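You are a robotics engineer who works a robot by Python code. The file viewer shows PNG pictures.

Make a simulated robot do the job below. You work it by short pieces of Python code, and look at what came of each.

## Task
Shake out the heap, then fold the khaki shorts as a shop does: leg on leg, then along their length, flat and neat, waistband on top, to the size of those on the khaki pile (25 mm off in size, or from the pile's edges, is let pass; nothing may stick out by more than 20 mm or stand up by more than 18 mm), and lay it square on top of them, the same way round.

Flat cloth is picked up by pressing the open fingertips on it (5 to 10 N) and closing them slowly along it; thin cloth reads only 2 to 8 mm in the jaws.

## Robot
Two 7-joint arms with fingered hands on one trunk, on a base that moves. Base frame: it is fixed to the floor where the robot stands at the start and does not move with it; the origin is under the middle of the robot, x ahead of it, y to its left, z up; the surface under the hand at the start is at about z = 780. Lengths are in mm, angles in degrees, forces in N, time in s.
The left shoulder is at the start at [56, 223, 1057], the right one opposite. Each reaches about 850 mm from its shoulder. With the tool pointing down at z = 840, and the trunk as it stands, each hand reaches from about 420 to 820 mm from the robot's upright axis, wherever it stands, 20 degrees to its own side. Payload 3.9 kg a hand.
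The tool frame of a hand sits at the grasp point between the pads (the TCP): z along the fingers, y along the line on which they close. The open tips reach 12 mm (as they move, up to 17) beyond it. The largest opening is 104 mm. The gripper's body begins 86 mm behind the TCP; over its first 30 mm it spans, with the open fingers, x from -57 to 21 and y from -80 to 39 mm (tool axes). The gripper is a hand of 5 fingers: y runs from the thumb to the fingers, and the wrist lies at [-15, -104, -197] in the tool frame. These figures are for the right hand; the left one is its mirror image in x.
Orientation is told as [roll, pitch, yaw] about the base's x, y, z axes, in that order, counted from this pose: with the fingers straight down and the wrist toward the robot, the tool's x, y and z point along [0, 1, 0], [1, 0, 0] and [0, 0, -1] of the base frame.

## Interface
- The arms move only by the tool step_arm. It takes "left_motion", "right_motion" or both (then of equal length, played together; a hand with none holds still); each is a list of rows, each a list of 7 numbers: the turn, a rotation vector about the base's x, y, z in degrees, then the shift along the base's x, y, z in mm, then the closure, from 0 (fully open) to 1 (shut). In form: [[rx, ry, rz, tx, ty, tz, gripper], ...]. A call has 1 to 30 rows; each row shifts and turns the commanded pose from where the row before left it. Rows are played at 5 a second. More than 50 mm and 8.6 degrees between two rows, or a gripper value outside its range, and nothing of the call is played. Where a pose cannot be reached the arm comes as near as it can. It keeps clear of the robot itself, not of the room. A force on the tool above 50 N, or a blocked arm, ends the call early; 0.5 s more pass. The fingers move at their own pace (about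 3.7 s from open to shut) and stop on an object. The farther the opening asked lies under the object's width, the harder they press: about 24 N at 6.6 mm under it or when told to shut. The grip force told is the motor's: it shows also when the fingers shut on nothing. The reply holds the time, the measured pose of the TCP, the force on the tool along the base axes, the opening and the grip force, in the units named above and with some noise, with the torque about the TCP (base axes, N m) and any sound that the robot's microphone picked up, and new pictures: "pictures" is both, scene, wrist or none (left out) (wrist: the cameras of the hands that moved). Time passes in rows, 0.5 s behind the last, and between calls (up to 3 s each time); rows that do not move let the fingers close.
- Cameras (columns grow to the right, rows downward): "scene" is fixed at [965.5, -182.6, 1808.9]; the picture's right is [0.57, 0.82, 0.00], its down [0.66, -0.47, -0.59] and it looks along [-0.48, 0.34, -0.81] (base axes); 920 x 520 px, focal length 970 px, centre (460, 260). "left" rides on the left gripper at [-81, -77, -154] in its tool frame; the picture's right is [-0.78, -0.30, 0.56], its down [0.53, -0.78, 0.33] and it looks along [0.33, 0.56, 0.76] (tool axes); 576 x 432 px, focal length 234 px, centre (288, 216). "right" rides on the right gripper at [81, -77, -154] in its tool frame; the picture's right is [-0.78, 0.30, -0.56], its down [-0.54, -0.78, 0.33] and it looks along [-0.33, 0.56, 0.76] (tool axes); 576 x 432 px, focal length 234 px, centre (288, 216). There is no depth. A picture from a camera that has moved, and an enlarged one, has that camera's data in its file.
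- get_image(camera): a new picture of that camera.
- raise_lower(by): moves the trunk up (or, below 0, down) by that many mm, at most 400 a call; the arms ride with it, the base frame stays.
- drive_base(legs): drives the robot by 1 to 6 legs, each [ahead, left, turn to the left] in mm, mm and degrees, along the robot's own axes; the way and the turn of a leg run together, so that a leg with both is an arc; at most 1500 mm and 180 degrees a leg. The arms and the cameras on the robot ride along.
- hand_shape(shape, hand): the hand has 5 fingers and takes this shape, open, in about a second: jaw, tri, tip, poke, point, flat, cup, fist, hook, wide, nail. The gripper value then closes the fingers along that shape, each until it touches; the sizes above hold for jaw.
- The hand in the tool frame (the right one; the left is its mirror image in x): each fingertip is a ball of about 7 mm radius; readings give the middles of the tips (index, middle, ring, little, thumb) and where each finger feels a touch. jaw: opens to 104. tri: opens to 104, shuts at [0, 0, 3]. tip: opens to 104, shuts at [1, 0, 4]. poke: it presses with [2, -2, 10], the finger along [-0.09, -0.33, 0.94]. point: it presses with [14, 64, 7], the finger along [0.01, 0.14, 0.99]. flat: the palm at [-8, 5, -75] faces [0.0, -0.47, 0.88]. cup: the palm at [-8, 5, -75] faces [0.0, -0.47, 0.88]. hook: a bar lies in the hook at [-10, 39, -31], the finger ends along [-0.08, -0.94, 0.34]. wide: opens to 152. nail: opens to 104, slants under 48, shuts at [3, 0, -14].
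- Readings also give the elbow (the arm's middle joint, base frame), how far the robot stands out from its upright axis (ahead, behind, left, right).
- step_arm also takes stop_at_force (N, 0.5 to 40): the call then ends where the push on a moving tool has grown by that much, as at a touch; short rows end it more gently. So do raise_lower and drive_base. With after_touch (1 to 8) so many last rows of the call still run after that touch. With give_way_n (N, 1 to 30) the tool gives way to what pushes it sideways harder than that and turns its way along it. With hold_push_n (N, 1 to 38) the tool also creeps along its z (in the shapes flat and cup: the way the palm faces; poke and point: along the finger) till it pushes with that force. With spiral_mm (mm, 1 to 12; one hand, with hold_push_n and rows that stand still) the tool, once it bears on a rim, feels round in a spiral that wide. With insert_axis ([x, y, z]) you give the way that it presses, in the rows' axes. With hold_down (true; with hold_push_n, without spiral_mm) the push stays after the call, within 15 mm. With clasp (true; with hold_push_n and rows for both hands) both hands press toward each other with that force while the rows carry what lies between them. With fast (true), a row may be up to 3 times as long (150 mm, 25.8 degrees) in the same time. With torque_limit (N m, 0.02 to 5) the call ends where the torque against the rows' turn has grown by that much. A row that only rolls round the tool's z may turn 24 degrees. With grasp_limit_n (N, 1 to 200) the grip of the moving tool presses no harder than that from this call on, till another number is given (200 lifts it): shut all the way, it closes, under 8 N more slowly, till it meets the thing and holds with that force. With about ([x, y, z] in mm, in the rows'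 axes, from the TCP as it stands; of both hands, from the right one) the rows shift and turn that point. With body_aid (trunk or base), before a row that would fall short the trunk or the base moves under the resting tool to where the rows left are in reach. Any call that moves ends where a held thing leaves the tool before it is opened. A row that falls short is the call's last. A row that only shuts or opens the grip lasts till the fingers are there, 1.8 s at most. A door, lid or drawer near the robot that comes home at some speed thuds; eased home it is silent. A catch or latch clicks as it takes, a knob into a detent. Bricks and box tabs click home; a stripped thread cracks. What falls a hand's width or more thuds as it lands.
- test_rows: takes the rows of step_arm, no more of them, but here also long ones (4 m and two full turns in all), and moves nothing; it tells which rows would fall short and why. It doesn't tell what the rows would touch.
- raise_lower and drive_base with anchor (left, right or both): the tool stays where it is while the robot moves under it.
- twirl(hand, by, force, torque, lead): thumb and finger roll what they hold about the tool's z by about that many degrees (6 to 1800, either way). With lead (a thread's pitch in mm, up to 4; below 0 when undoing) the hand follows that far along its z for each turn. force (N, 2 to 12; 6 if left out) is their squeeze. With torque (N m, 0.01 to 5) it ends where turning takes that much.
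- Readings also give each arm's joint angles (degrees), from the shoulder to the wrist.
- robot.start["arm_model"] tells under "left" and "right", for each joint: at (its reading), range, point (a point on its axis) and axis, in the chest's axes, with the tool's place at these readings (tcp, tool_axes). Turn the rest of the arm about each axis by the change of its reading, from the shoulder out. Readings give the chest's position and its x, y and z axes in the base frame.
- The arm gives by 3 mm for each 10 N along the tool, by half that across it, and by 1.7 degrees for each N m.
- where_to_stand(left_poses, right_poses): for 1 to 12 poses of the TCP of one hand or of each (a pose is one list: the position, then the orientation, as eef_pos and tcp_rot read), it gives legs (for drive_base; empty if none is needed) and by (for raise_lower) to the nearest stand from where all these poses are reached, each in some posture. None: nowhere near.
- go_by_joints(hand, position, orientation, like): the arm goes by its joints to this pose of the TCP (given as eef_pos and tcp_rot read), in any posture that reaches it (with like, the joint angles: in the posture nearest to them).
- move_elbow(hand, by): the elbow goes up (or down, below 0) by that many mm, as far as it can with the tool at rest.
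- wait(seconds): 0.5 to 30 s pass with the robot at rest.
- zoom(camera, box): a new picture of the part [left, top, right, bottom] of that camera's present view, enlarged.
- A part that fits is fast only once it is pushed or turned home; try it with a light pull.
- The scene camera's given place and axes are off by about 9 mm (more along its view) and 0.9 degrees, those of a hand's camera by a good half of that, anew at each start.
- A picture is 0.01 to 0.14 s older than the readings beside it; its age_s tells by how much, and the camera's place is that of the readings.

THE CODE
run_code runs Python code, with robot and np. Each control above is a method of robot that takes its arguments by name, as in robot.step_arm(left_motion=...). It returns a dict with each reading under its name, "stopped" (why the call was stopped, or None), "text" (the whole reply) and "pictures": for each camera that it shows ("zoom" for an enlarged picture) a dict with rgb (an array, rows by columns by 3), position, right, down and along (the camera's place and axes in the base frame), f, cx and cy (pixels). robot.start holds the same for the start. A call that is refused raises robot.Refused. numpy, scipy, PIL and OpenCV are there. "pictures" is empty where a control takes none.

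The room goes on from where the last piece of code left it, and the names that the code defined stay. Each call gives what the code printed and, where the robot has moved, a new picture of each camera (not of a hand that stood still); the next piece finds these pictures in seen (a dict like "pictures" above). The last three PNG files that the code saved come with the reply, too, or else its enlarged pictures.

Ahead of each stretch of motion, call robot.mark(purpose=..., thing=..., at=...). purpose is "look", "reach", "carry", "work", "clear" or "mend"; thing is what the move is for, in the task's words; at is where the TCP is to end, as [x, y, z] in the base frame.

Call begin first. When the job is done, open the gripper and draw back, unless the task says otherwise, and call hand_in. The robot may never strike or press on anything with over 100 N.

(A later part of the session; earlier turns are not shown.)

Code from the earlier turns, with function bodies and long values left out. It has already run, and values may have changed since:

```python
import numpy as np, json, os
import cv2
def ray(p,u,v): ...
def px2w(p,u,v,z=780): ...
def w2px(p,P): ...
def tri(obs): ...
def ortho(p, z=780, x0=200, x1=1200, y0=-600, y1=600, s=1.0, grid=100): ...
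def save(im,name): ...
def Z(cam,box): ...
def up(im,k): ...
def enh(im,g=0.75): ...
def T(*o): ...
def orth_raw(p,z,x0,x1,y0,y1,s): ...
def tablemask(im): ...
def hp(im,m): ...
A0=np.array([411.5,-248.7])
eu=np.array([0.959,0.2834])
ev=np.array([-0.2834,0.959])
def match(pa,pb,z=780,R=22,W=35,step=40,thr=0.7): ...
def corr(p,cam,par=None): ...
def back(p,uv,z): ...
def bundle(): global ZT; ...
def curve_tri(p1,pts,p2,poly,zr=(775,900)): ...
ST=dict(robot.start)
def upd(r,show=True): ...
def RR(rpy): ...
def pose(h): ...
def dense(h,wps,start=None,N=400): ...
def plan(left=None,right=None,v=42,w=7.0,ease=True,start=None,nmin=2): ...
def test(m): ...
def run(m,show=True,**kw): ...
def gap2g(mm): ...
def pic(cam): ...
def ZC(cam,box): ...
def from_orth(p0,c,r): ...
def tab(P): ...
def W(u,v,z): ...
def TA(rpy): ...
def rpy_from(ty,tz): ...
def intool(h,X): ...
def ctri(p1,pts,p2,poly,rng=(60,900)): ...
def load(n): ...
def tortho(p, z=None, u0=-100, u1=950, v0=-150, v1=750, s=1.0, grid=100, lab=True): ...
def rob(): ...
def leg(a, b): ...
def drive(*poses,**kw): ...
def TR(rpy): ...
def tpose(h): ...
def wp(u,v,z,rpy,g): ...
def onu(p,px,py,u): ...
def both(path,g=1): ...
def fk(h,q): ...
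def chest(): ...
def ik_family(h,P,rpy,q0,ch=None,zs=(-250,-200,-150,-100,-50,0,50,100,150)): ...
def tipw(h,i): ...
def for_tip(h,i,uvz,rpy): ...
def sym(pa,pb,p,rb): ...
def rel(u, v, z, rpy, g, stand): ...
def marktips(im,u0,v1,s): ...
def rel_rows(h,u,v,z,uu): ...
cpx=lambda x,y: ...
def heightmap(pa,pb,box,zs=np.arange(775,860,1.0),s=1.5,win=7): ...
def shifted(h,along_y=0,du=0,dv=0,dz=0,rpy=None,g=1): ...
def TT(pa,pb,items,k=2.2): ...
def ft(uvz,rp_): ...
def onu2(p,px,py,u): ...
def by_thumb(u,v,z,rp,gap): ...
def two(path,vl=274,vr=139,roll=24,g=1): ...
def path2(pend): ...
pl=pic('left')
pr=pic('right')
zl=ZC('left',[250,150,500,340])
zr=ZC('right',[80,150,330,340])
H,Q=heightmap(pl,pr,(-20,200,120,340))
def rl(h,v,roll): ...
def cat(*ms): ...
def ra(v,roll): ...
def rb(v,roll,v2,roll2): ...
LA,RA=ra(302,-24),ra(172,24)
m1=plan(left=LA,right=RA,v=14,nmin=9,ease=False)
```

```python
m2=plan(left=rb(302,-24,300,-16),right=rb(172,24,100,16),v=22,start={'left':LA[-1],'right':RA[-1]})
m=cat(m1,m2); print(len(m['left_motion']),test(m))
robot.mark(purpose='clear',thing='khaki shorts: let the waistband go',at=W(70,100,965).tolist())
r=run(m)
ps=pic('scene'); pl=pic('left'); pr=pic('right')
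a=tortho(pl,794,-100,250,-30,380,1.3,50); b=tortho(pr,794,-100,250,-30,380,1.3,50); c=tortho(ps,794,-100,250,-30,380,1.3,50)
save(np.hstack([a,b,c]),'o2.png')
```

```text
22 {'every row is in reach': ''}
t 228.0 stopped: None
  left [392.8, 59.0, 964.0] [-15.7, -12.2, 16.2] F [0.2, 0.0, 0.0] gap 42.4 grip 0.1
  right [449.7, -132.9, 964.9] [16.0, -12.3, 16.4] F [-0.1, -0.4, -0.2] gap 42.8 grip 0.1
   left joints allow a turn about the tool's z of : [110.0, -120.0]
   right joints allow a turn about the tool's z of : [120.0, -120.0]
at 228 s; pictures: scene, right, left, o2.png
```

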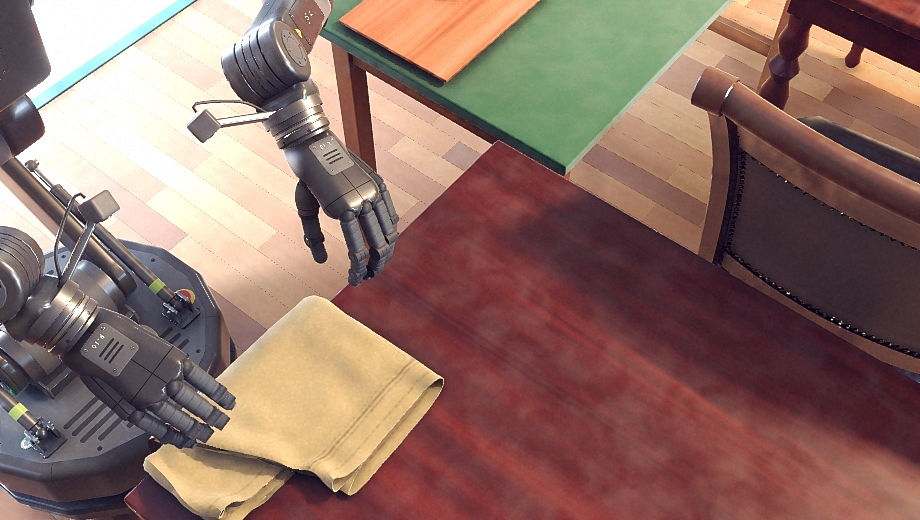

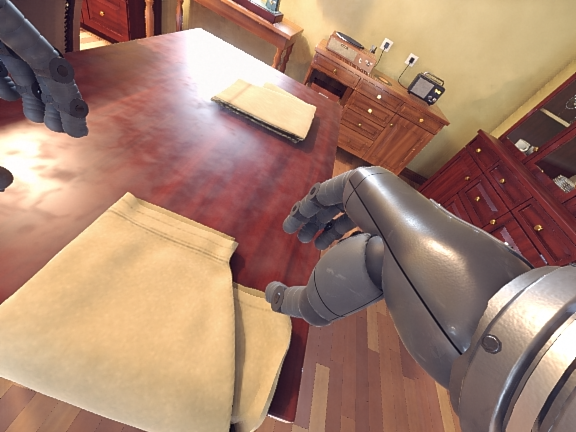

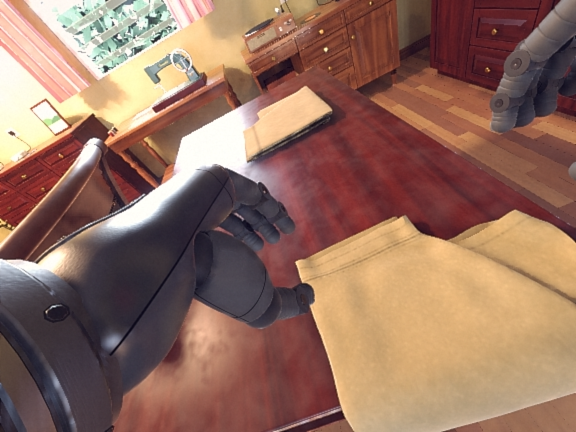

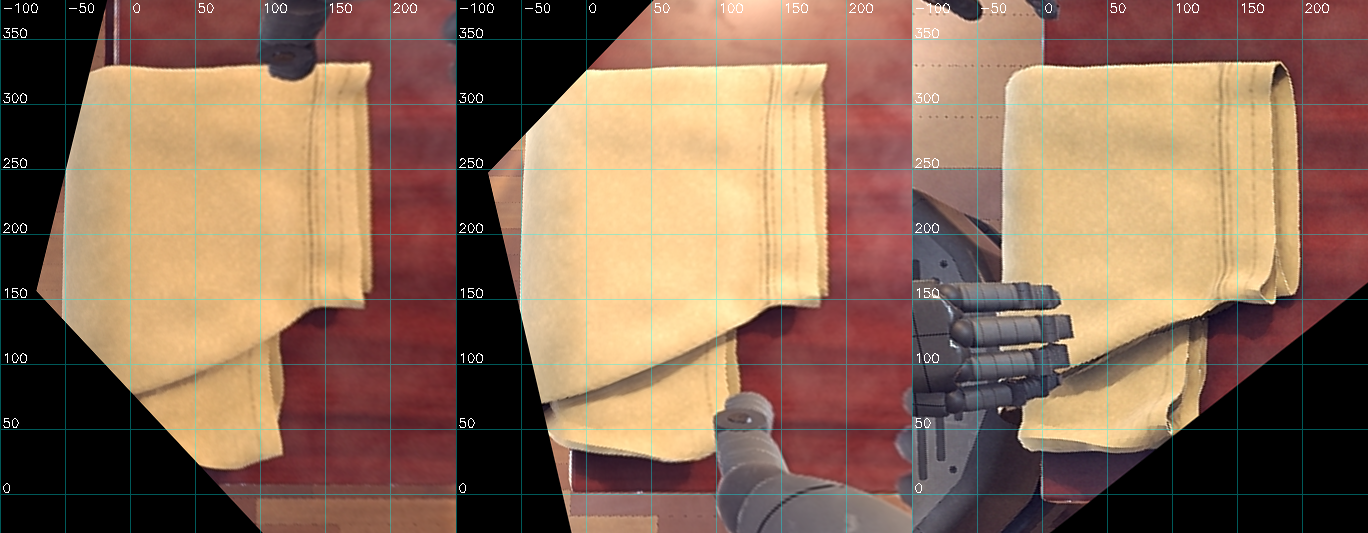

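```python
z=ZC('scene',[125,395,345,520]); save(z['rgb'],'z.png')
z2=ZC('right',[200,260,340,432]); z3=ZC('left',[420,180,576,320]); 
save(np.hstack([cv2.resize(z2['rgb'],None,fx=1.2,fy=1.2),cv2.resize(z3['rgb'],None,fx=1.2,fy=1.2)]) if z2['rgb'].shape==z3['rgb'].shape else z2['rgb'],'z2.png')
H,Q=heightmap(pl,pr,(-70,200,0,350),zs=np.arange(750,840,1.0))
for v in (320,300,260,220,180,150,120,90,70,50,35):
    i=int((350-v)*1.5); print(v,[(u,int(H[i,int((u+70)*1.5)])) if Q[i,int((u+70)*1.5)]>0.6 else (u,None) for u in (-45,-35,-25,-10,10,40,70,90,100,110,140,170)])
PLf,PRf=pl,pr
```

```text
320 [(-45, None), (-35, None), (-25, None), (-10, None), (10, None), (40, 793), (70, 794), (90, 791), (100, 791), (110, 819), (140, None), (170, 792)]
300 [(-45, None), (-35, None), (-25, None), (-10, None), (10, 799), (40, 801), (70, 801), (90, 800), (100, 800), (110, 820), (140, 794), (170, 805)]
260 [(-45, None), (-35, 776), (-25, None), (-10, None), (10, 798), (40, 797), (70, 797), (90, 797), (100, 797), (110, 795), (140, 791), (170, 811)]
220 [(-45, None), (-35, None), (-25, None), (-10, 793), (10, 794), (40, 795), (70, 795), (90, 796), (100, 796), (110, 837), (140, 791), (170, 809)]
180 [(-45, None), (-35, None), (-25, None), (-10, 794), (10, 795), (40, 796), (70, 796), (90, 797), (100, 796), (110, 794), (140, 792), (170, 814)]
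150 [(-45, 750), (-35, None), (-25, None), (-10, 794), (10, 797), (40, 799), (70, 800), (90, 799), (100, 797), (110, 796), (140, 797), (170, 796)]
120 [(-45, None), (-35, None), (-25, None), (-10, None), (10, 798), (40, 804), (70, 806), (90, 803), (100, 823), (110, 802), (140, None), (170, 779)]
90 [(-45, None), (-35, None), (-25, None), (-10, None), (10, None), (40, 805), (70, 793), (90, 802), (100, 797), (110, 797), (140, 778), (170, 781)]
70 [(-45, None), (-35, None), (-25, None), (-10, None), (10, None), (40, 785), (70, 792), (90, None), (100, None), (110, None), (140, None), (170, 779)]
50 [(-45, None), (-35, None), (-25, None), (-10, None), (10, None), (40, None), (70, 810), (90, None), (100, None), (110, None), (140, None), (170, 779)]
35 [(-45, None), (-35, None), (-25, None), (-10, None), (10, None), (40, None), (70, 808), (90, 809), (100, None), (110, None), (140, None), (170, None)]
at 228 s; pictures: z.png, z2.png
```

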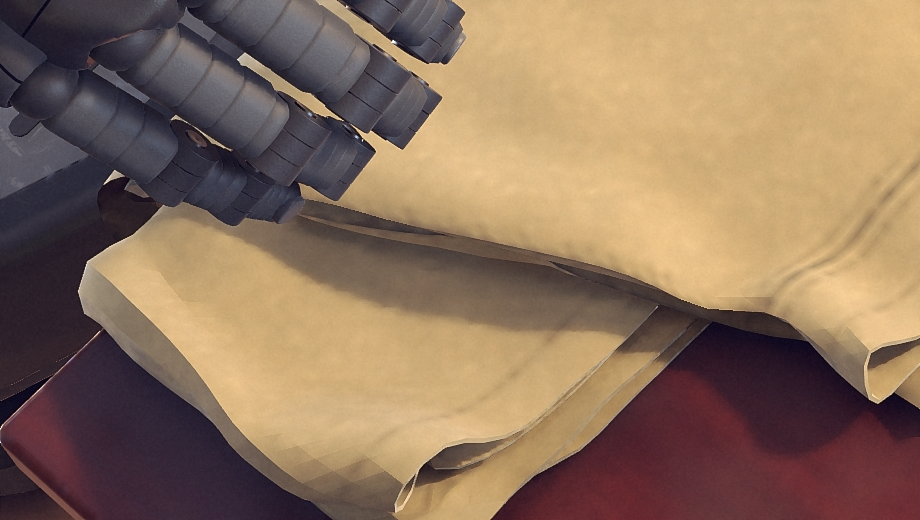

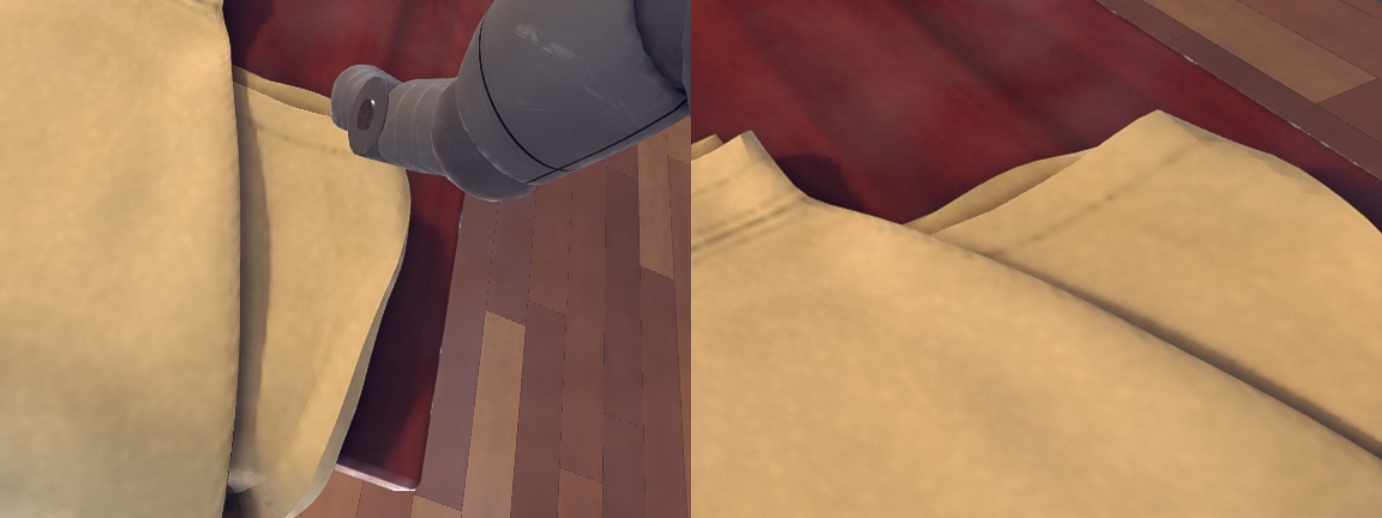

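```python
VL,VR,RO=292,85,12
def ap(v,v0,roll):
    return [wp(0,(v+v0)/2,915,[roll*1.15,-32,0],gap2g(72)),by_thumb(-72,v,800,[roll,-55,0],96),by_thumb(-80,v,745,[roll,-62,0],100)]
m=plan(left=ap(VL,300,-RO),right=ap(VR,100,RO),v=26,w=5)
print(len(m['left_motion']),test(m))
for w_ in ap(VR,100,RO): print(tab(w_[0]).round())
```

```text
12 {'every row is in reach': ''}
[  0.  92. 915.]
[-42.  84. 847.]
[-55.  84. 797.]
at 228 s; pictures: scene
```

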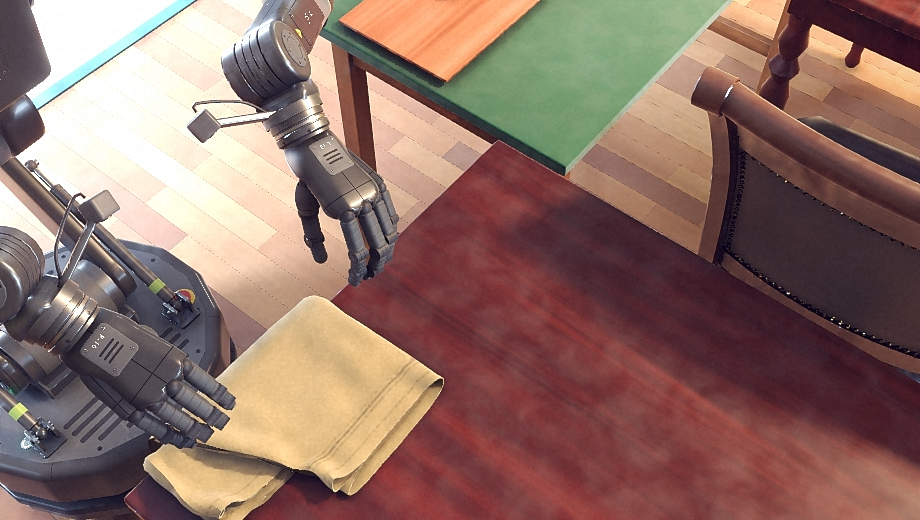

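```python
m=plan(left=ap(VL,300,-RO),right=ap(VR,100,RO),v=22,w=4.5)
robot.mark(purpose='reach',thing='khaki shorts: the folded edge',at=W(-55,84,797).tolist())
r=run(m)
pl=pic('left'); pr=pic('right')
save(np.hstack([up(enh(pl['rgb']),1.3),up(enh(pr['rgb']),1.3)]),'h.png')
print(tab(pl['position']),tab(pr['position']))
for h in('left','right'): print(h,[tab(tipw(h,i)).round().tolist() for i in range(5)])
```

```text
t 231.8 stopped: None
  left [275.6, 15.9, 797.8] [-11.8, -61.9, 16.2] F [-0.3, 2.6, 0.9] gap 97.6 grip 0.1
  right [333.9, -183.0, 797.2] [12.1, -61.8, 16.5] F [1.3, 0.8, 1.0] gap 96.0 grip 0.0
   left joints allow a turn about the tool's z of : [130.0, -140.0]
   right joints allow a turn about the tool's z of : [160.0, -120.0]
[-238.21103476  246.91684632  804.8332352 ] [-241.18045491  131.24037508  806.07453988]
left [[-28.0, 286.0, 845.0], [-22.0, 302.0, 845.0], [-23.0, 319.0, 845.0], [-37.0, 338.0, 850.0], [-81.0, 292.0, 745.0]]
right [[-27.0, 92.0, 847.0], [-23.0, 75.0, 845.0], [-24.0, 58.0, 844.0], [-37.0, 39.0, 851.0], [-81.0, 85.0, 745.0]]
at 232 s; pictures: scene, right, left, h.png
```

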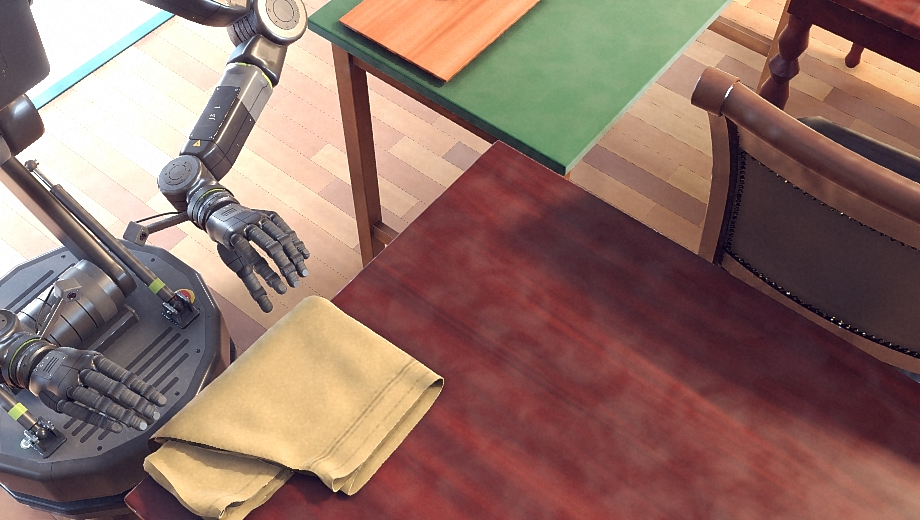

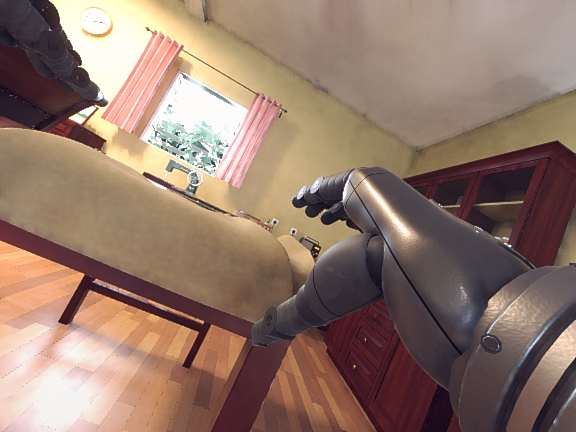

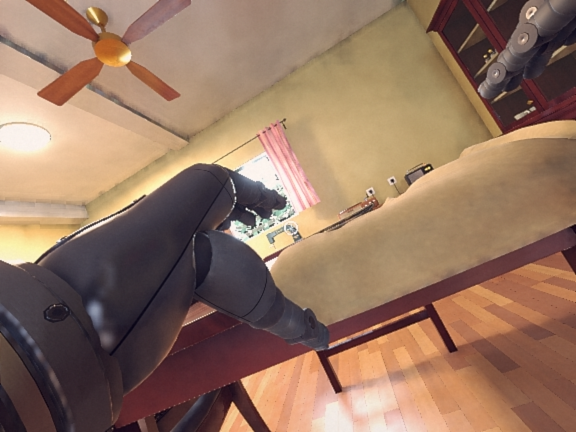

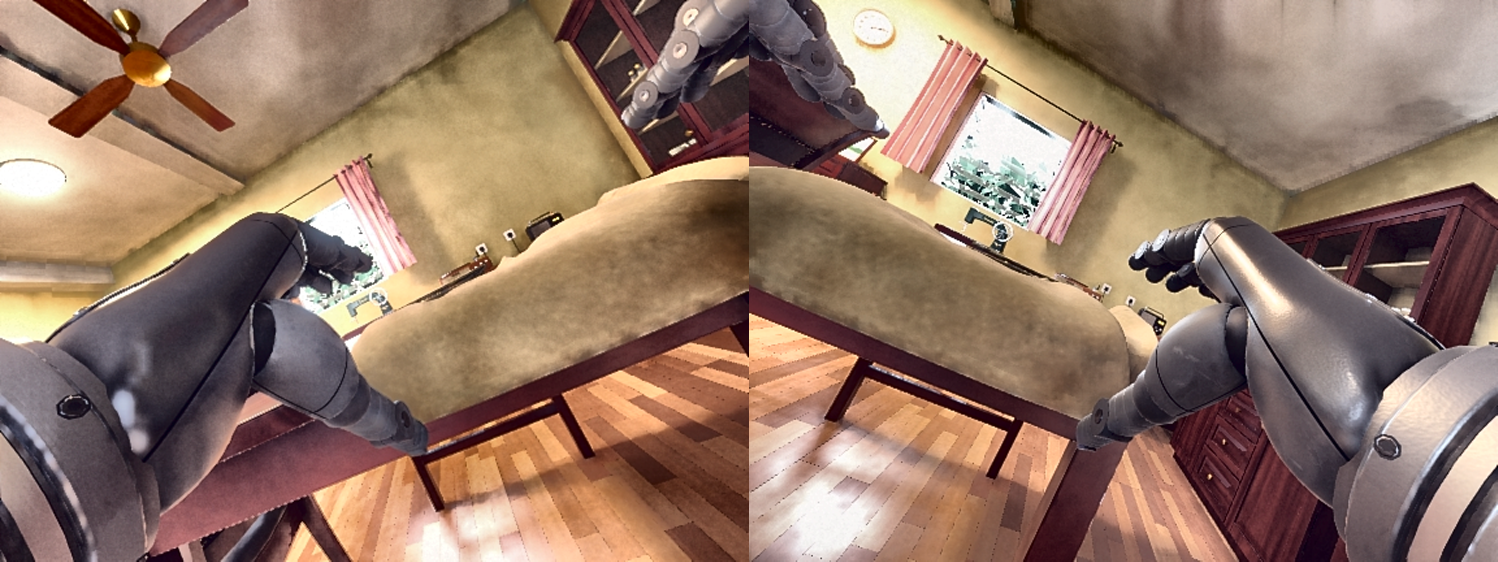

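```python
def front(p,u,v0,v1,z0,z1,s=3,grid=20):
    V,Zz=np.meshgrid(np.arange(v1,v0,-1/s),np.arange(z1,z0,-1/s))
    P=np.concatenate([A0+u*eu+V[...,None]*ev,Zz[...,None]],-1)
    uv=w2px(p,P).astype(np.float32); uv[(P-p['position'])@p['along']<=1]=-10
    im=cv2.remap(np.ascontiguousarray(p['rgb']),uv[...,0],uv[...,1],cv2.INTER_CUBIC); ov=im.copy()
    for v in range(int(np.ceil(v0/grid))*grid,int(v1),grid): cv2.line(ov,(int((v1-v)*s),0),(int((v1-v)*s),im.shape[0]),(0,255,255),1); cv2.putText(im,str(v),(int((v1-v)*s)+2,12),0,0.42,(255,255,255),1)
    for z in range(int(np.ceil(z0/grid))*grid,int(z1),grid): cv2.line(ov,(0,int((z1-z)*s)),(im.shape[1],int((z1-z)*s)),(0,255,255),1); cv2.putText(im,str(z),(2,int((z1-z)*s)-2),0,0.42,(255,255,255),1)
    return cv2.addWeighted(ov,0.25,im,0.75,0)
save(np.vstack([front(pl,-40,-10,370,690,830),front(pr,-40,-10,370,690,830)]),'o.png')
```

```text
at 232 s; pictures: o.png
```

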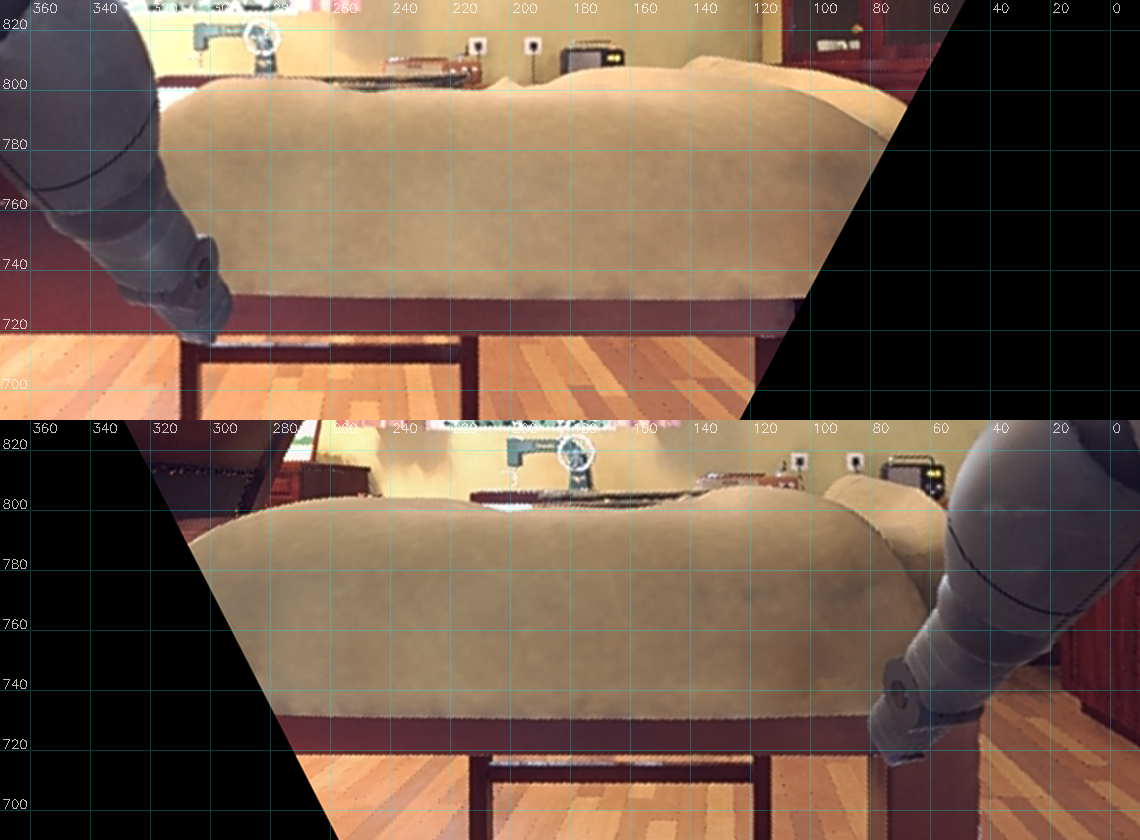

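```python
def sc_(v,roll):
    return [by_thumb(u,v,z,[roll,-62,0],g) for u,z,g in [(-68,718,100),(-38,712,100),(-15,719,100),(-16,738,92),(-25,757,78),(-28,774,62),(-38,779,50)]]
m=plan(left=sc_(290,-RO),right=sc_(86,RO),v=9,w=4.5)
print(len(m['left_motion']),test(m))
robot.mark(purpose='reach',thing='khaki shorts: thumbs under the folded edge',at=sc_(86,RO)[-1][0].tolist())
r=run(m)
pl=pic('left'); pr=pic('right')
save(np.vstack([front(pl,-50,-10,370,710,850),front(pr,-50,-10,370,710,850)]),'o.png')
for h in('left','right'): print(h,[tab(tipw(h,i)).round().tolist() for i in range(5)])
ps=pic('scene'); save(tortho(ps,794,-120,250,-30,380,2,50),'o2.png')
```

```text
18 {'every row is in reach': ''}
t 236.1 stopped: None
  left [305.0, 22.9, 808.9] [-12.7, -62.1, 17.0] F [-0.6, 2.4, 0.6] gap 49.9 grip 0.0
  right [363.5, -173.9, 809.0] [11.3, -62.1, 17.2] F [1.1, 0.7, 0.5] gap 47.9 grip 0.0
   left joints allow a turn about the tool's z of : [130.0, -140.0]
   right joints allow a turn about the tool's z of : [160.0, -120.0]
left [[-8.0, 284.0, 836.0], [-5.0, 301.0, 833.0], [-5.0, 318.0, 833.0], [-12.0, 335.0, 839.0], [-38.0, 289.0, 777.0]]
right [[-8.0, 93.0, 835.0], [-6.0, 75.0, 834.0], [-5.0, 59.0, 835.0], [-12.0, 41.0, 839.0], [-36.0, 87.0, 781.0]]
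at 237 s; pictures: scene, right, left, o.png, o2.png
```

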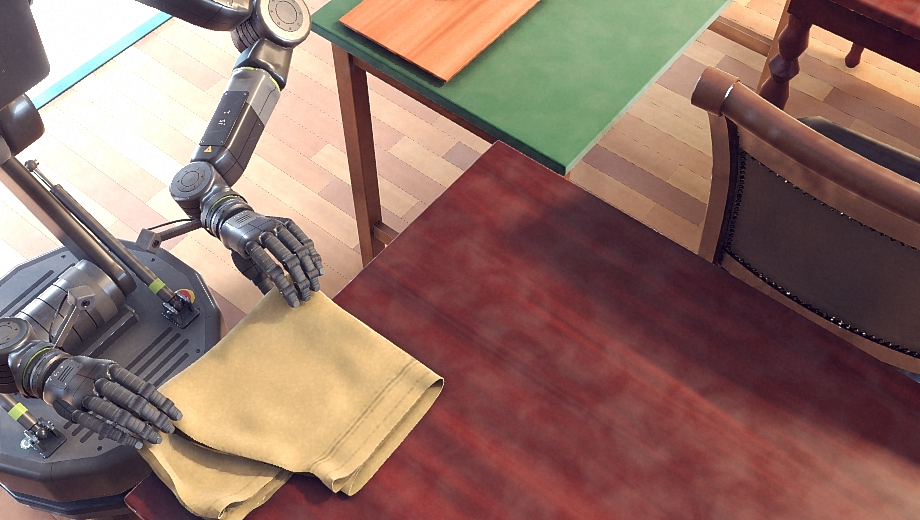

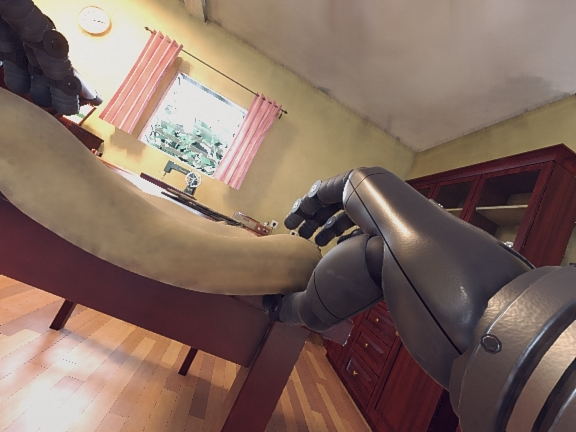

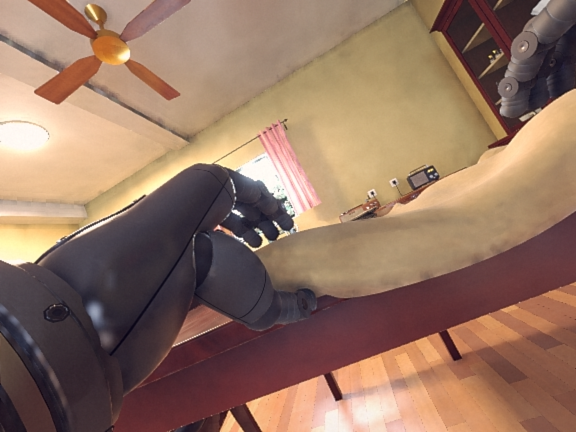

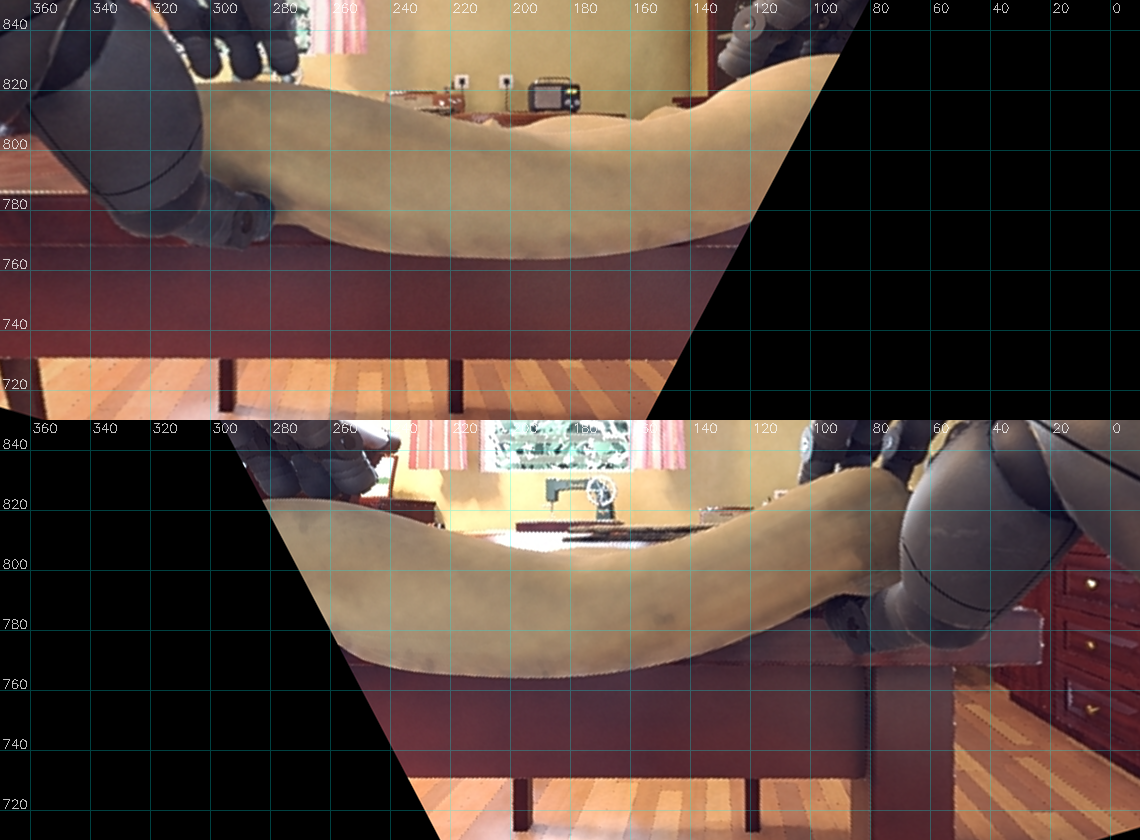

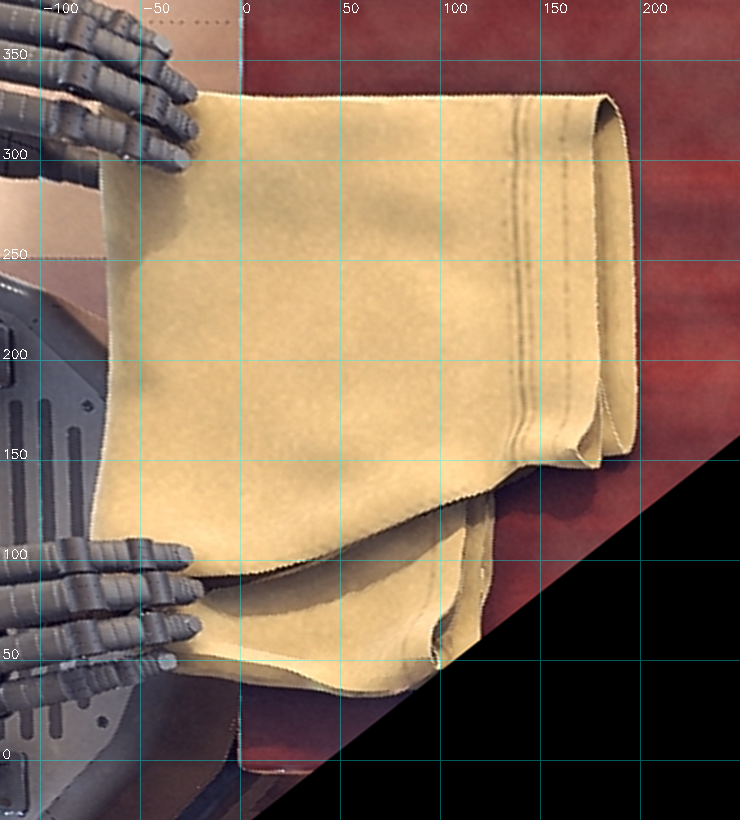

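```python
def cl_(v0,v,roll,p):
    a=[by_thumb(-46,(v0+v)/2,778,[roll,(p-62)/2,0],47),by_thumb(-47,v,779,[roll,p,0],42),by_thumb(-45,v,779,[roll,p,0],22),by_thumb(-43,v,779,[roll,p,0],2)]
    a[-1]=(a[-1][0],a[-1][1],1.0); return a
for p in(-75,-70):
    La,Ra=cl_(289,290,-RO,p),cl_(87,97,RO,p)
    m1=plan(left=La[:2],right=Ra[:2],v=8,w=3,ease=False)
    m2=plan(left=La[2:],right=Ra[2:],nmin=9,ease=False,start={'left':La[1],'right':Ra[1]})
    m=cat(m1,m2); t_=test(m); print(p,len(m['left_motion']),t_)
    if 'every row is in reach' in t_: break
for k in m: m[k]+= [[0,0,0,0,0,0,1.0]]*3
if 'every row is in reach' in t_:
    robot.mark(purpose='reach',thing='khaki shorts: pinch the folded edge',at=Ra[-1][0].tolist())
    r=run(m)
    pl=pic('left'); pr=pic('right')
    for h in('left','right'): print(h,[tab(tipw(h,i)).round().tolist() for i in range(5)])
    ps=pic('scene'); save(tortho(ps,794,-120,250,-30,380,2,50),'o2.png')
    save(ZC('scene',[90,240,460,520])['rgb'],'z.png')
```

```text
-75 14 {'every row is in reach': ''}
t 241.1 stopped: None
  left [287.9, 18.1, 788.8] [-11.5, -75.0, 16.3] F [-0.2, 3.1, 1.2] gap 9.8 grip 24.6
  right [343.1, -167.8, 787.8] [12.6, -75.1, 15.9] F [1.8, 1.4, 0.9] gap 9.3 grip 23.8
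   left_mean force : [-0.24, 3.09, 1.28]
   right_mean force : [1.67, 1.33, 0.97]
   left joints allow a turn about the tool's z of : [290.0, -160.0]
   right joints allow a turn about the tool's z of : [160.0, -280.0]
left [[-37.0, 284.0, 800.0], [-34.0, 301.0, 800.0], [-35.0, 318.0, 797.0], [-43.0, 335.0, 800.0], [-44.0, 289.0, 782.0]]
right [[-36.0, 104.0, 800.0], [-34.0, 86.0, 799.0], [-35.0, 71.0, 794.0], [-43.0, 52.0, 797.0], [-44.0, 100.0, 783.0]]
at 241 s; pictures: scene, right, left, o2.png, z.png
```

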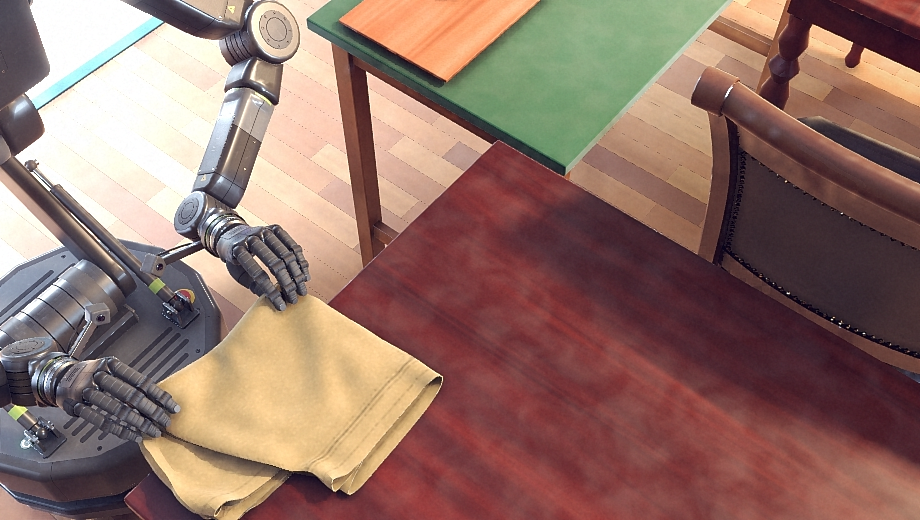

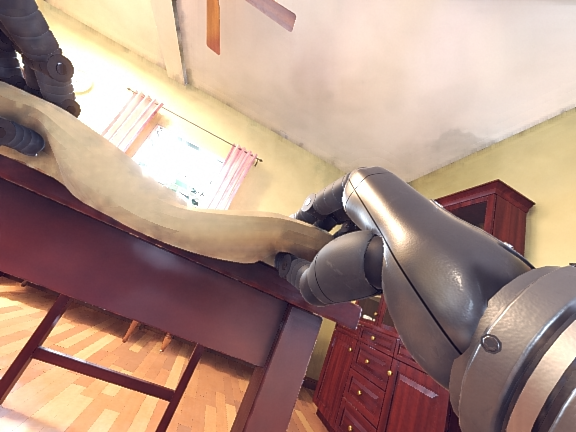

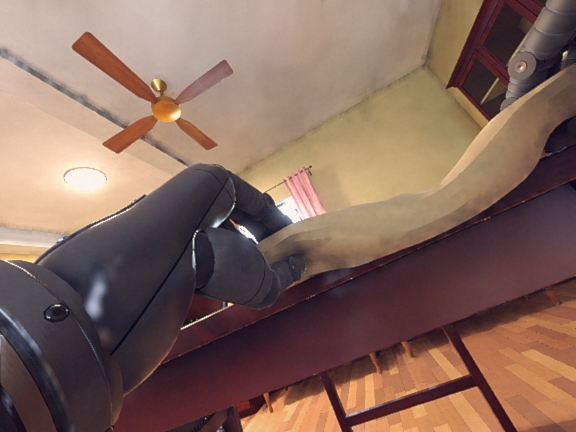

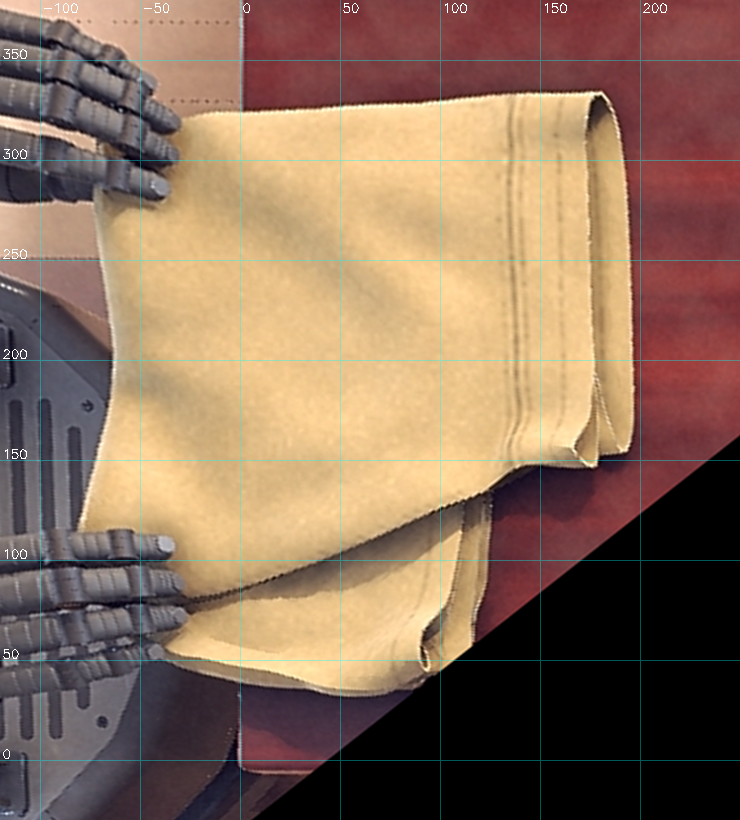

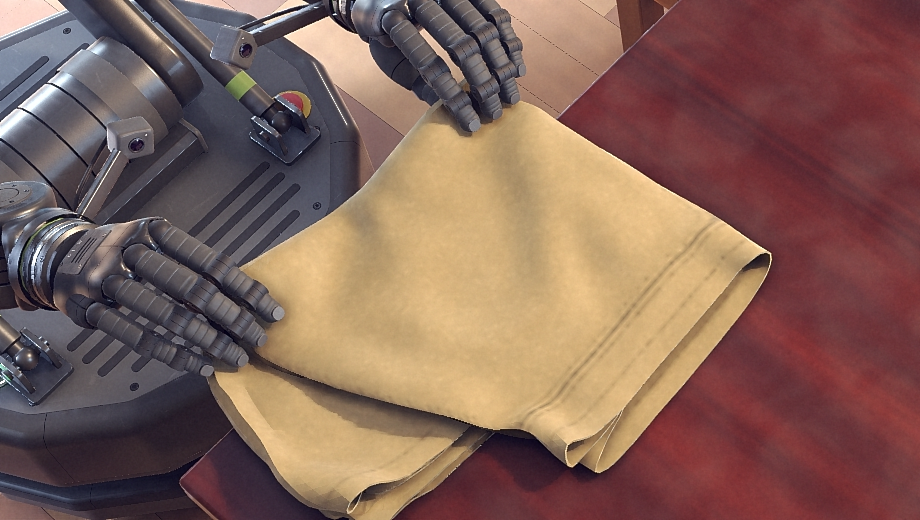

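```python
LP=[(-34,835,-63,292,95),(-20,910,-42,293,94),(-20,990,-22,294,93),(-60,1045,-8,294,93),(-125,1062,0,294,93)]
def lift(): return dict(left=[wp(u,vl,z,[-RO,p,0],1) for u,z,p,vl,vr in LP],right=[wp(u,vr,z,[RO,p,0],1) for u,z,p,vl,vr in LP])
m=plan(**lift(),v=22,w=5); print(len(m['left_motion']),test(m))
for sv in (-380,-400,-420):
    stand=(700,sv,90)
    LD=[(250,1062,-8),(392,1050,-15),(380,1025,-17),(315,967,-28),(230,895,-42),(170,848,-52),(142,836,-56)]
    d=lift()
    d['left']+=[rel(600,v,z,[-RO,p,90],1,stand) for v,z,p in LD]; d['right']+=[rel(801,v,z,[RO,p,90],1,stand) for v,z,p in LD]
    mm=plan(**d,v=48,w=8.4,ease=False); print(sv,len(mm['left_motion']))
    # coarse rows for the test
    mm={k:[np.r_[np.degrees((RR(b[1])*RR(a[1]).inv()).as_rotvec()),np.array(b[0])-np.array(a[0]),1].tolist() for a,b in zip([pose(k[:-7])]+d[k[:-7]][:-1],d[k[:-7]])] for k in mm}
    print(test(mm))
```

```text
18 {'every row is in reach': ''}
-380 29
{'every row is in reach': ''}
-400 30
{'every row is in reach': ''}
-420 31
{'every row is in reach': ''}
at 241 s; pictures: scene
```

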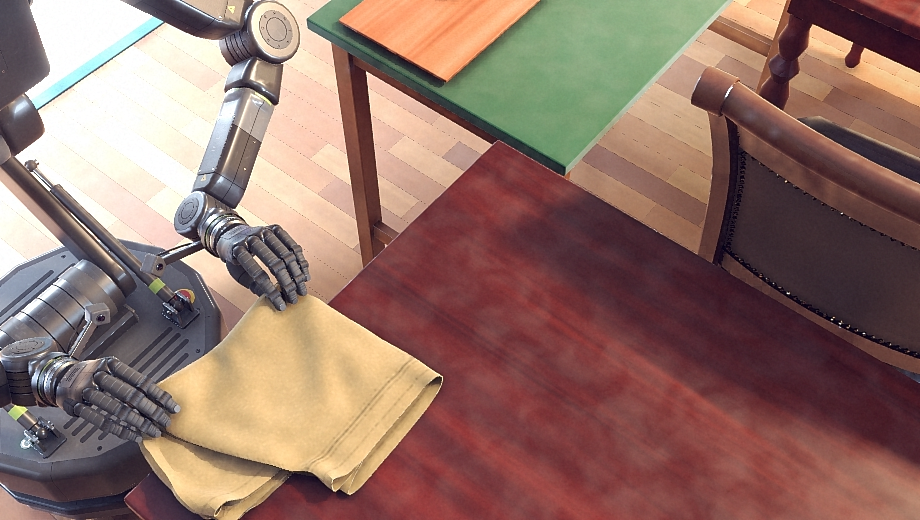

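```python
m=plan(**lift(),v=18,w=4.5)
robot.mark(purpose='carry',thing='folded khaki shorts: lift off the table',at=W(-125,93,1062).tolist())
r=run(m)
save(ZC('scene',[0,150,330,440])['rgb'],'z.png')
for h in('left','right'): print(h,[tab(tipw(h,i)).round().tolist() for i in range(5)], ST[h+'_joints'] if h+'_joints' in ST else [k for k in ST if 'joint' in k])
```

```text
t 245.8 stopped: None
  left [209.2, -2.2, 1061.3] [-12.4, -0.2, 16.5] F [0.5, -0.5, -1.6] gap 5.1 grip 23.8
  right [265.3, -195.7, 1061.6] [11.5, 0.0, 16.3] F [0.3, 0.1, -1.5] gap 3.8 grip 23.2
   left joints allow a turn about the tool's z of : [200.0, -140.0]
   right joints allow a turn about the tool's z of : [140.0, -210.0]
left [[-113.0, 289.0, 1057.0], [-115.0, 305.0, 1056.0], [-117.0, 320.0, 1054.0], [-119.0, 338.0, 1063.0], [-132.0, 292.0, 1060.0]] ['left_joint angles', 'right_joint angles', "left joints allow a turn about the tool's z of", "right joints allow a turn about the tool's z of"]
right [[-113.0, 102.0, 1059.0], [-116.0, 83.0, 1056.0], [-121.0, 66.0, 1057.0], [-118.0, 47.0, 1066.0], [-131.0, 98.0, 1060.0]] ['left_joint angles', 'right_joint angles', "left joints allow a turn about the tool's z of", "right joints allow a turn about the tool's z of"]
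at 246 s; pictures: scene, right, left, z.png
```

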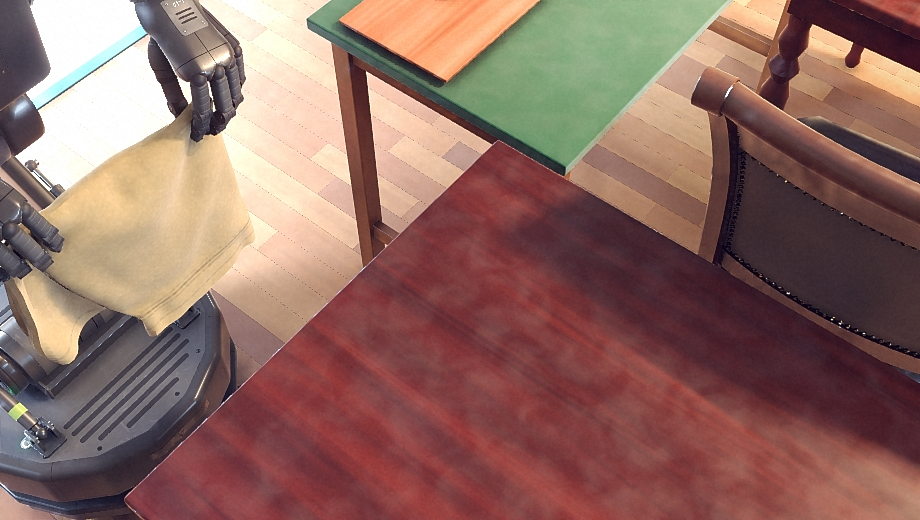

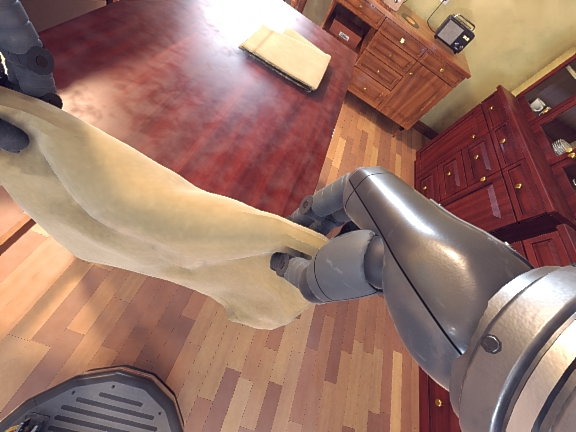

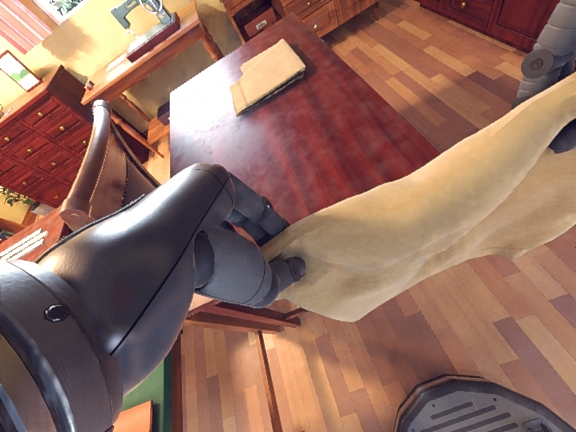

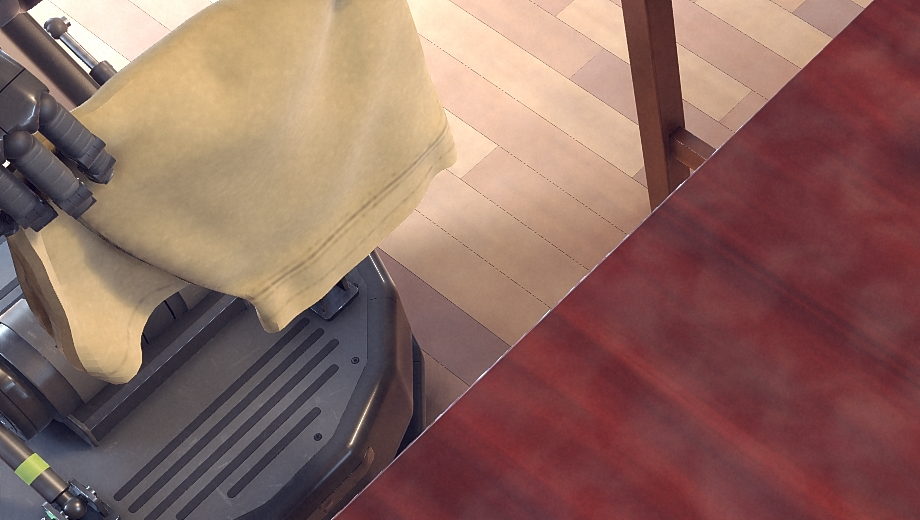

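```python
robot.mark(purpose='carry',thing='folded khaki shorts: to the khaki pile',at=W(800,55,1062).tolist())
r=drive((-470,-230,35),(60,-520,72),(700,-405,90))
pl=pic('left'); pr=pic('right')
save(np.hstack([up(pl['rgb'],1.3),up(pr['rgb'],1.3)]),'h.png')
save(np.hstack([tortho(pl,808,450,1000,-50,450,1.3,50),tortho(pr,808,450,1000,-50,450,1.3,50)]),'o.png')
print(tpose('left'),tpose('right'))
```

```text
legs [[-22.5, -446.4, 33.4], [83.6, -609.1, 37.0], [214.6, -616.7, 18.0]]
t 255.3 stopped: None
  left [999.1, -26.9, 1061.2] [-12.0, 0.1, 104.7] F [0.7, 0.3, -1.6] gap 3.4 grip 23.6
  right [1194.2, 23.9, 1062.1] [11.7, 0.0, 104.6] F [-0.1, 0.0, -1.4] gap 3.1 grip 23.7
robot (table frame) [ 711.3 -420.    89.9]
(array([ 626.4,   46.2, 1061.2]), array([-12. ,   0.1,  88.2])) (array([ 827.9,   39.6, 1062.1]), array([11.7,  0. , 88.1]))
at 255 s; pictures: scene, right, left, h.png, o.png
```

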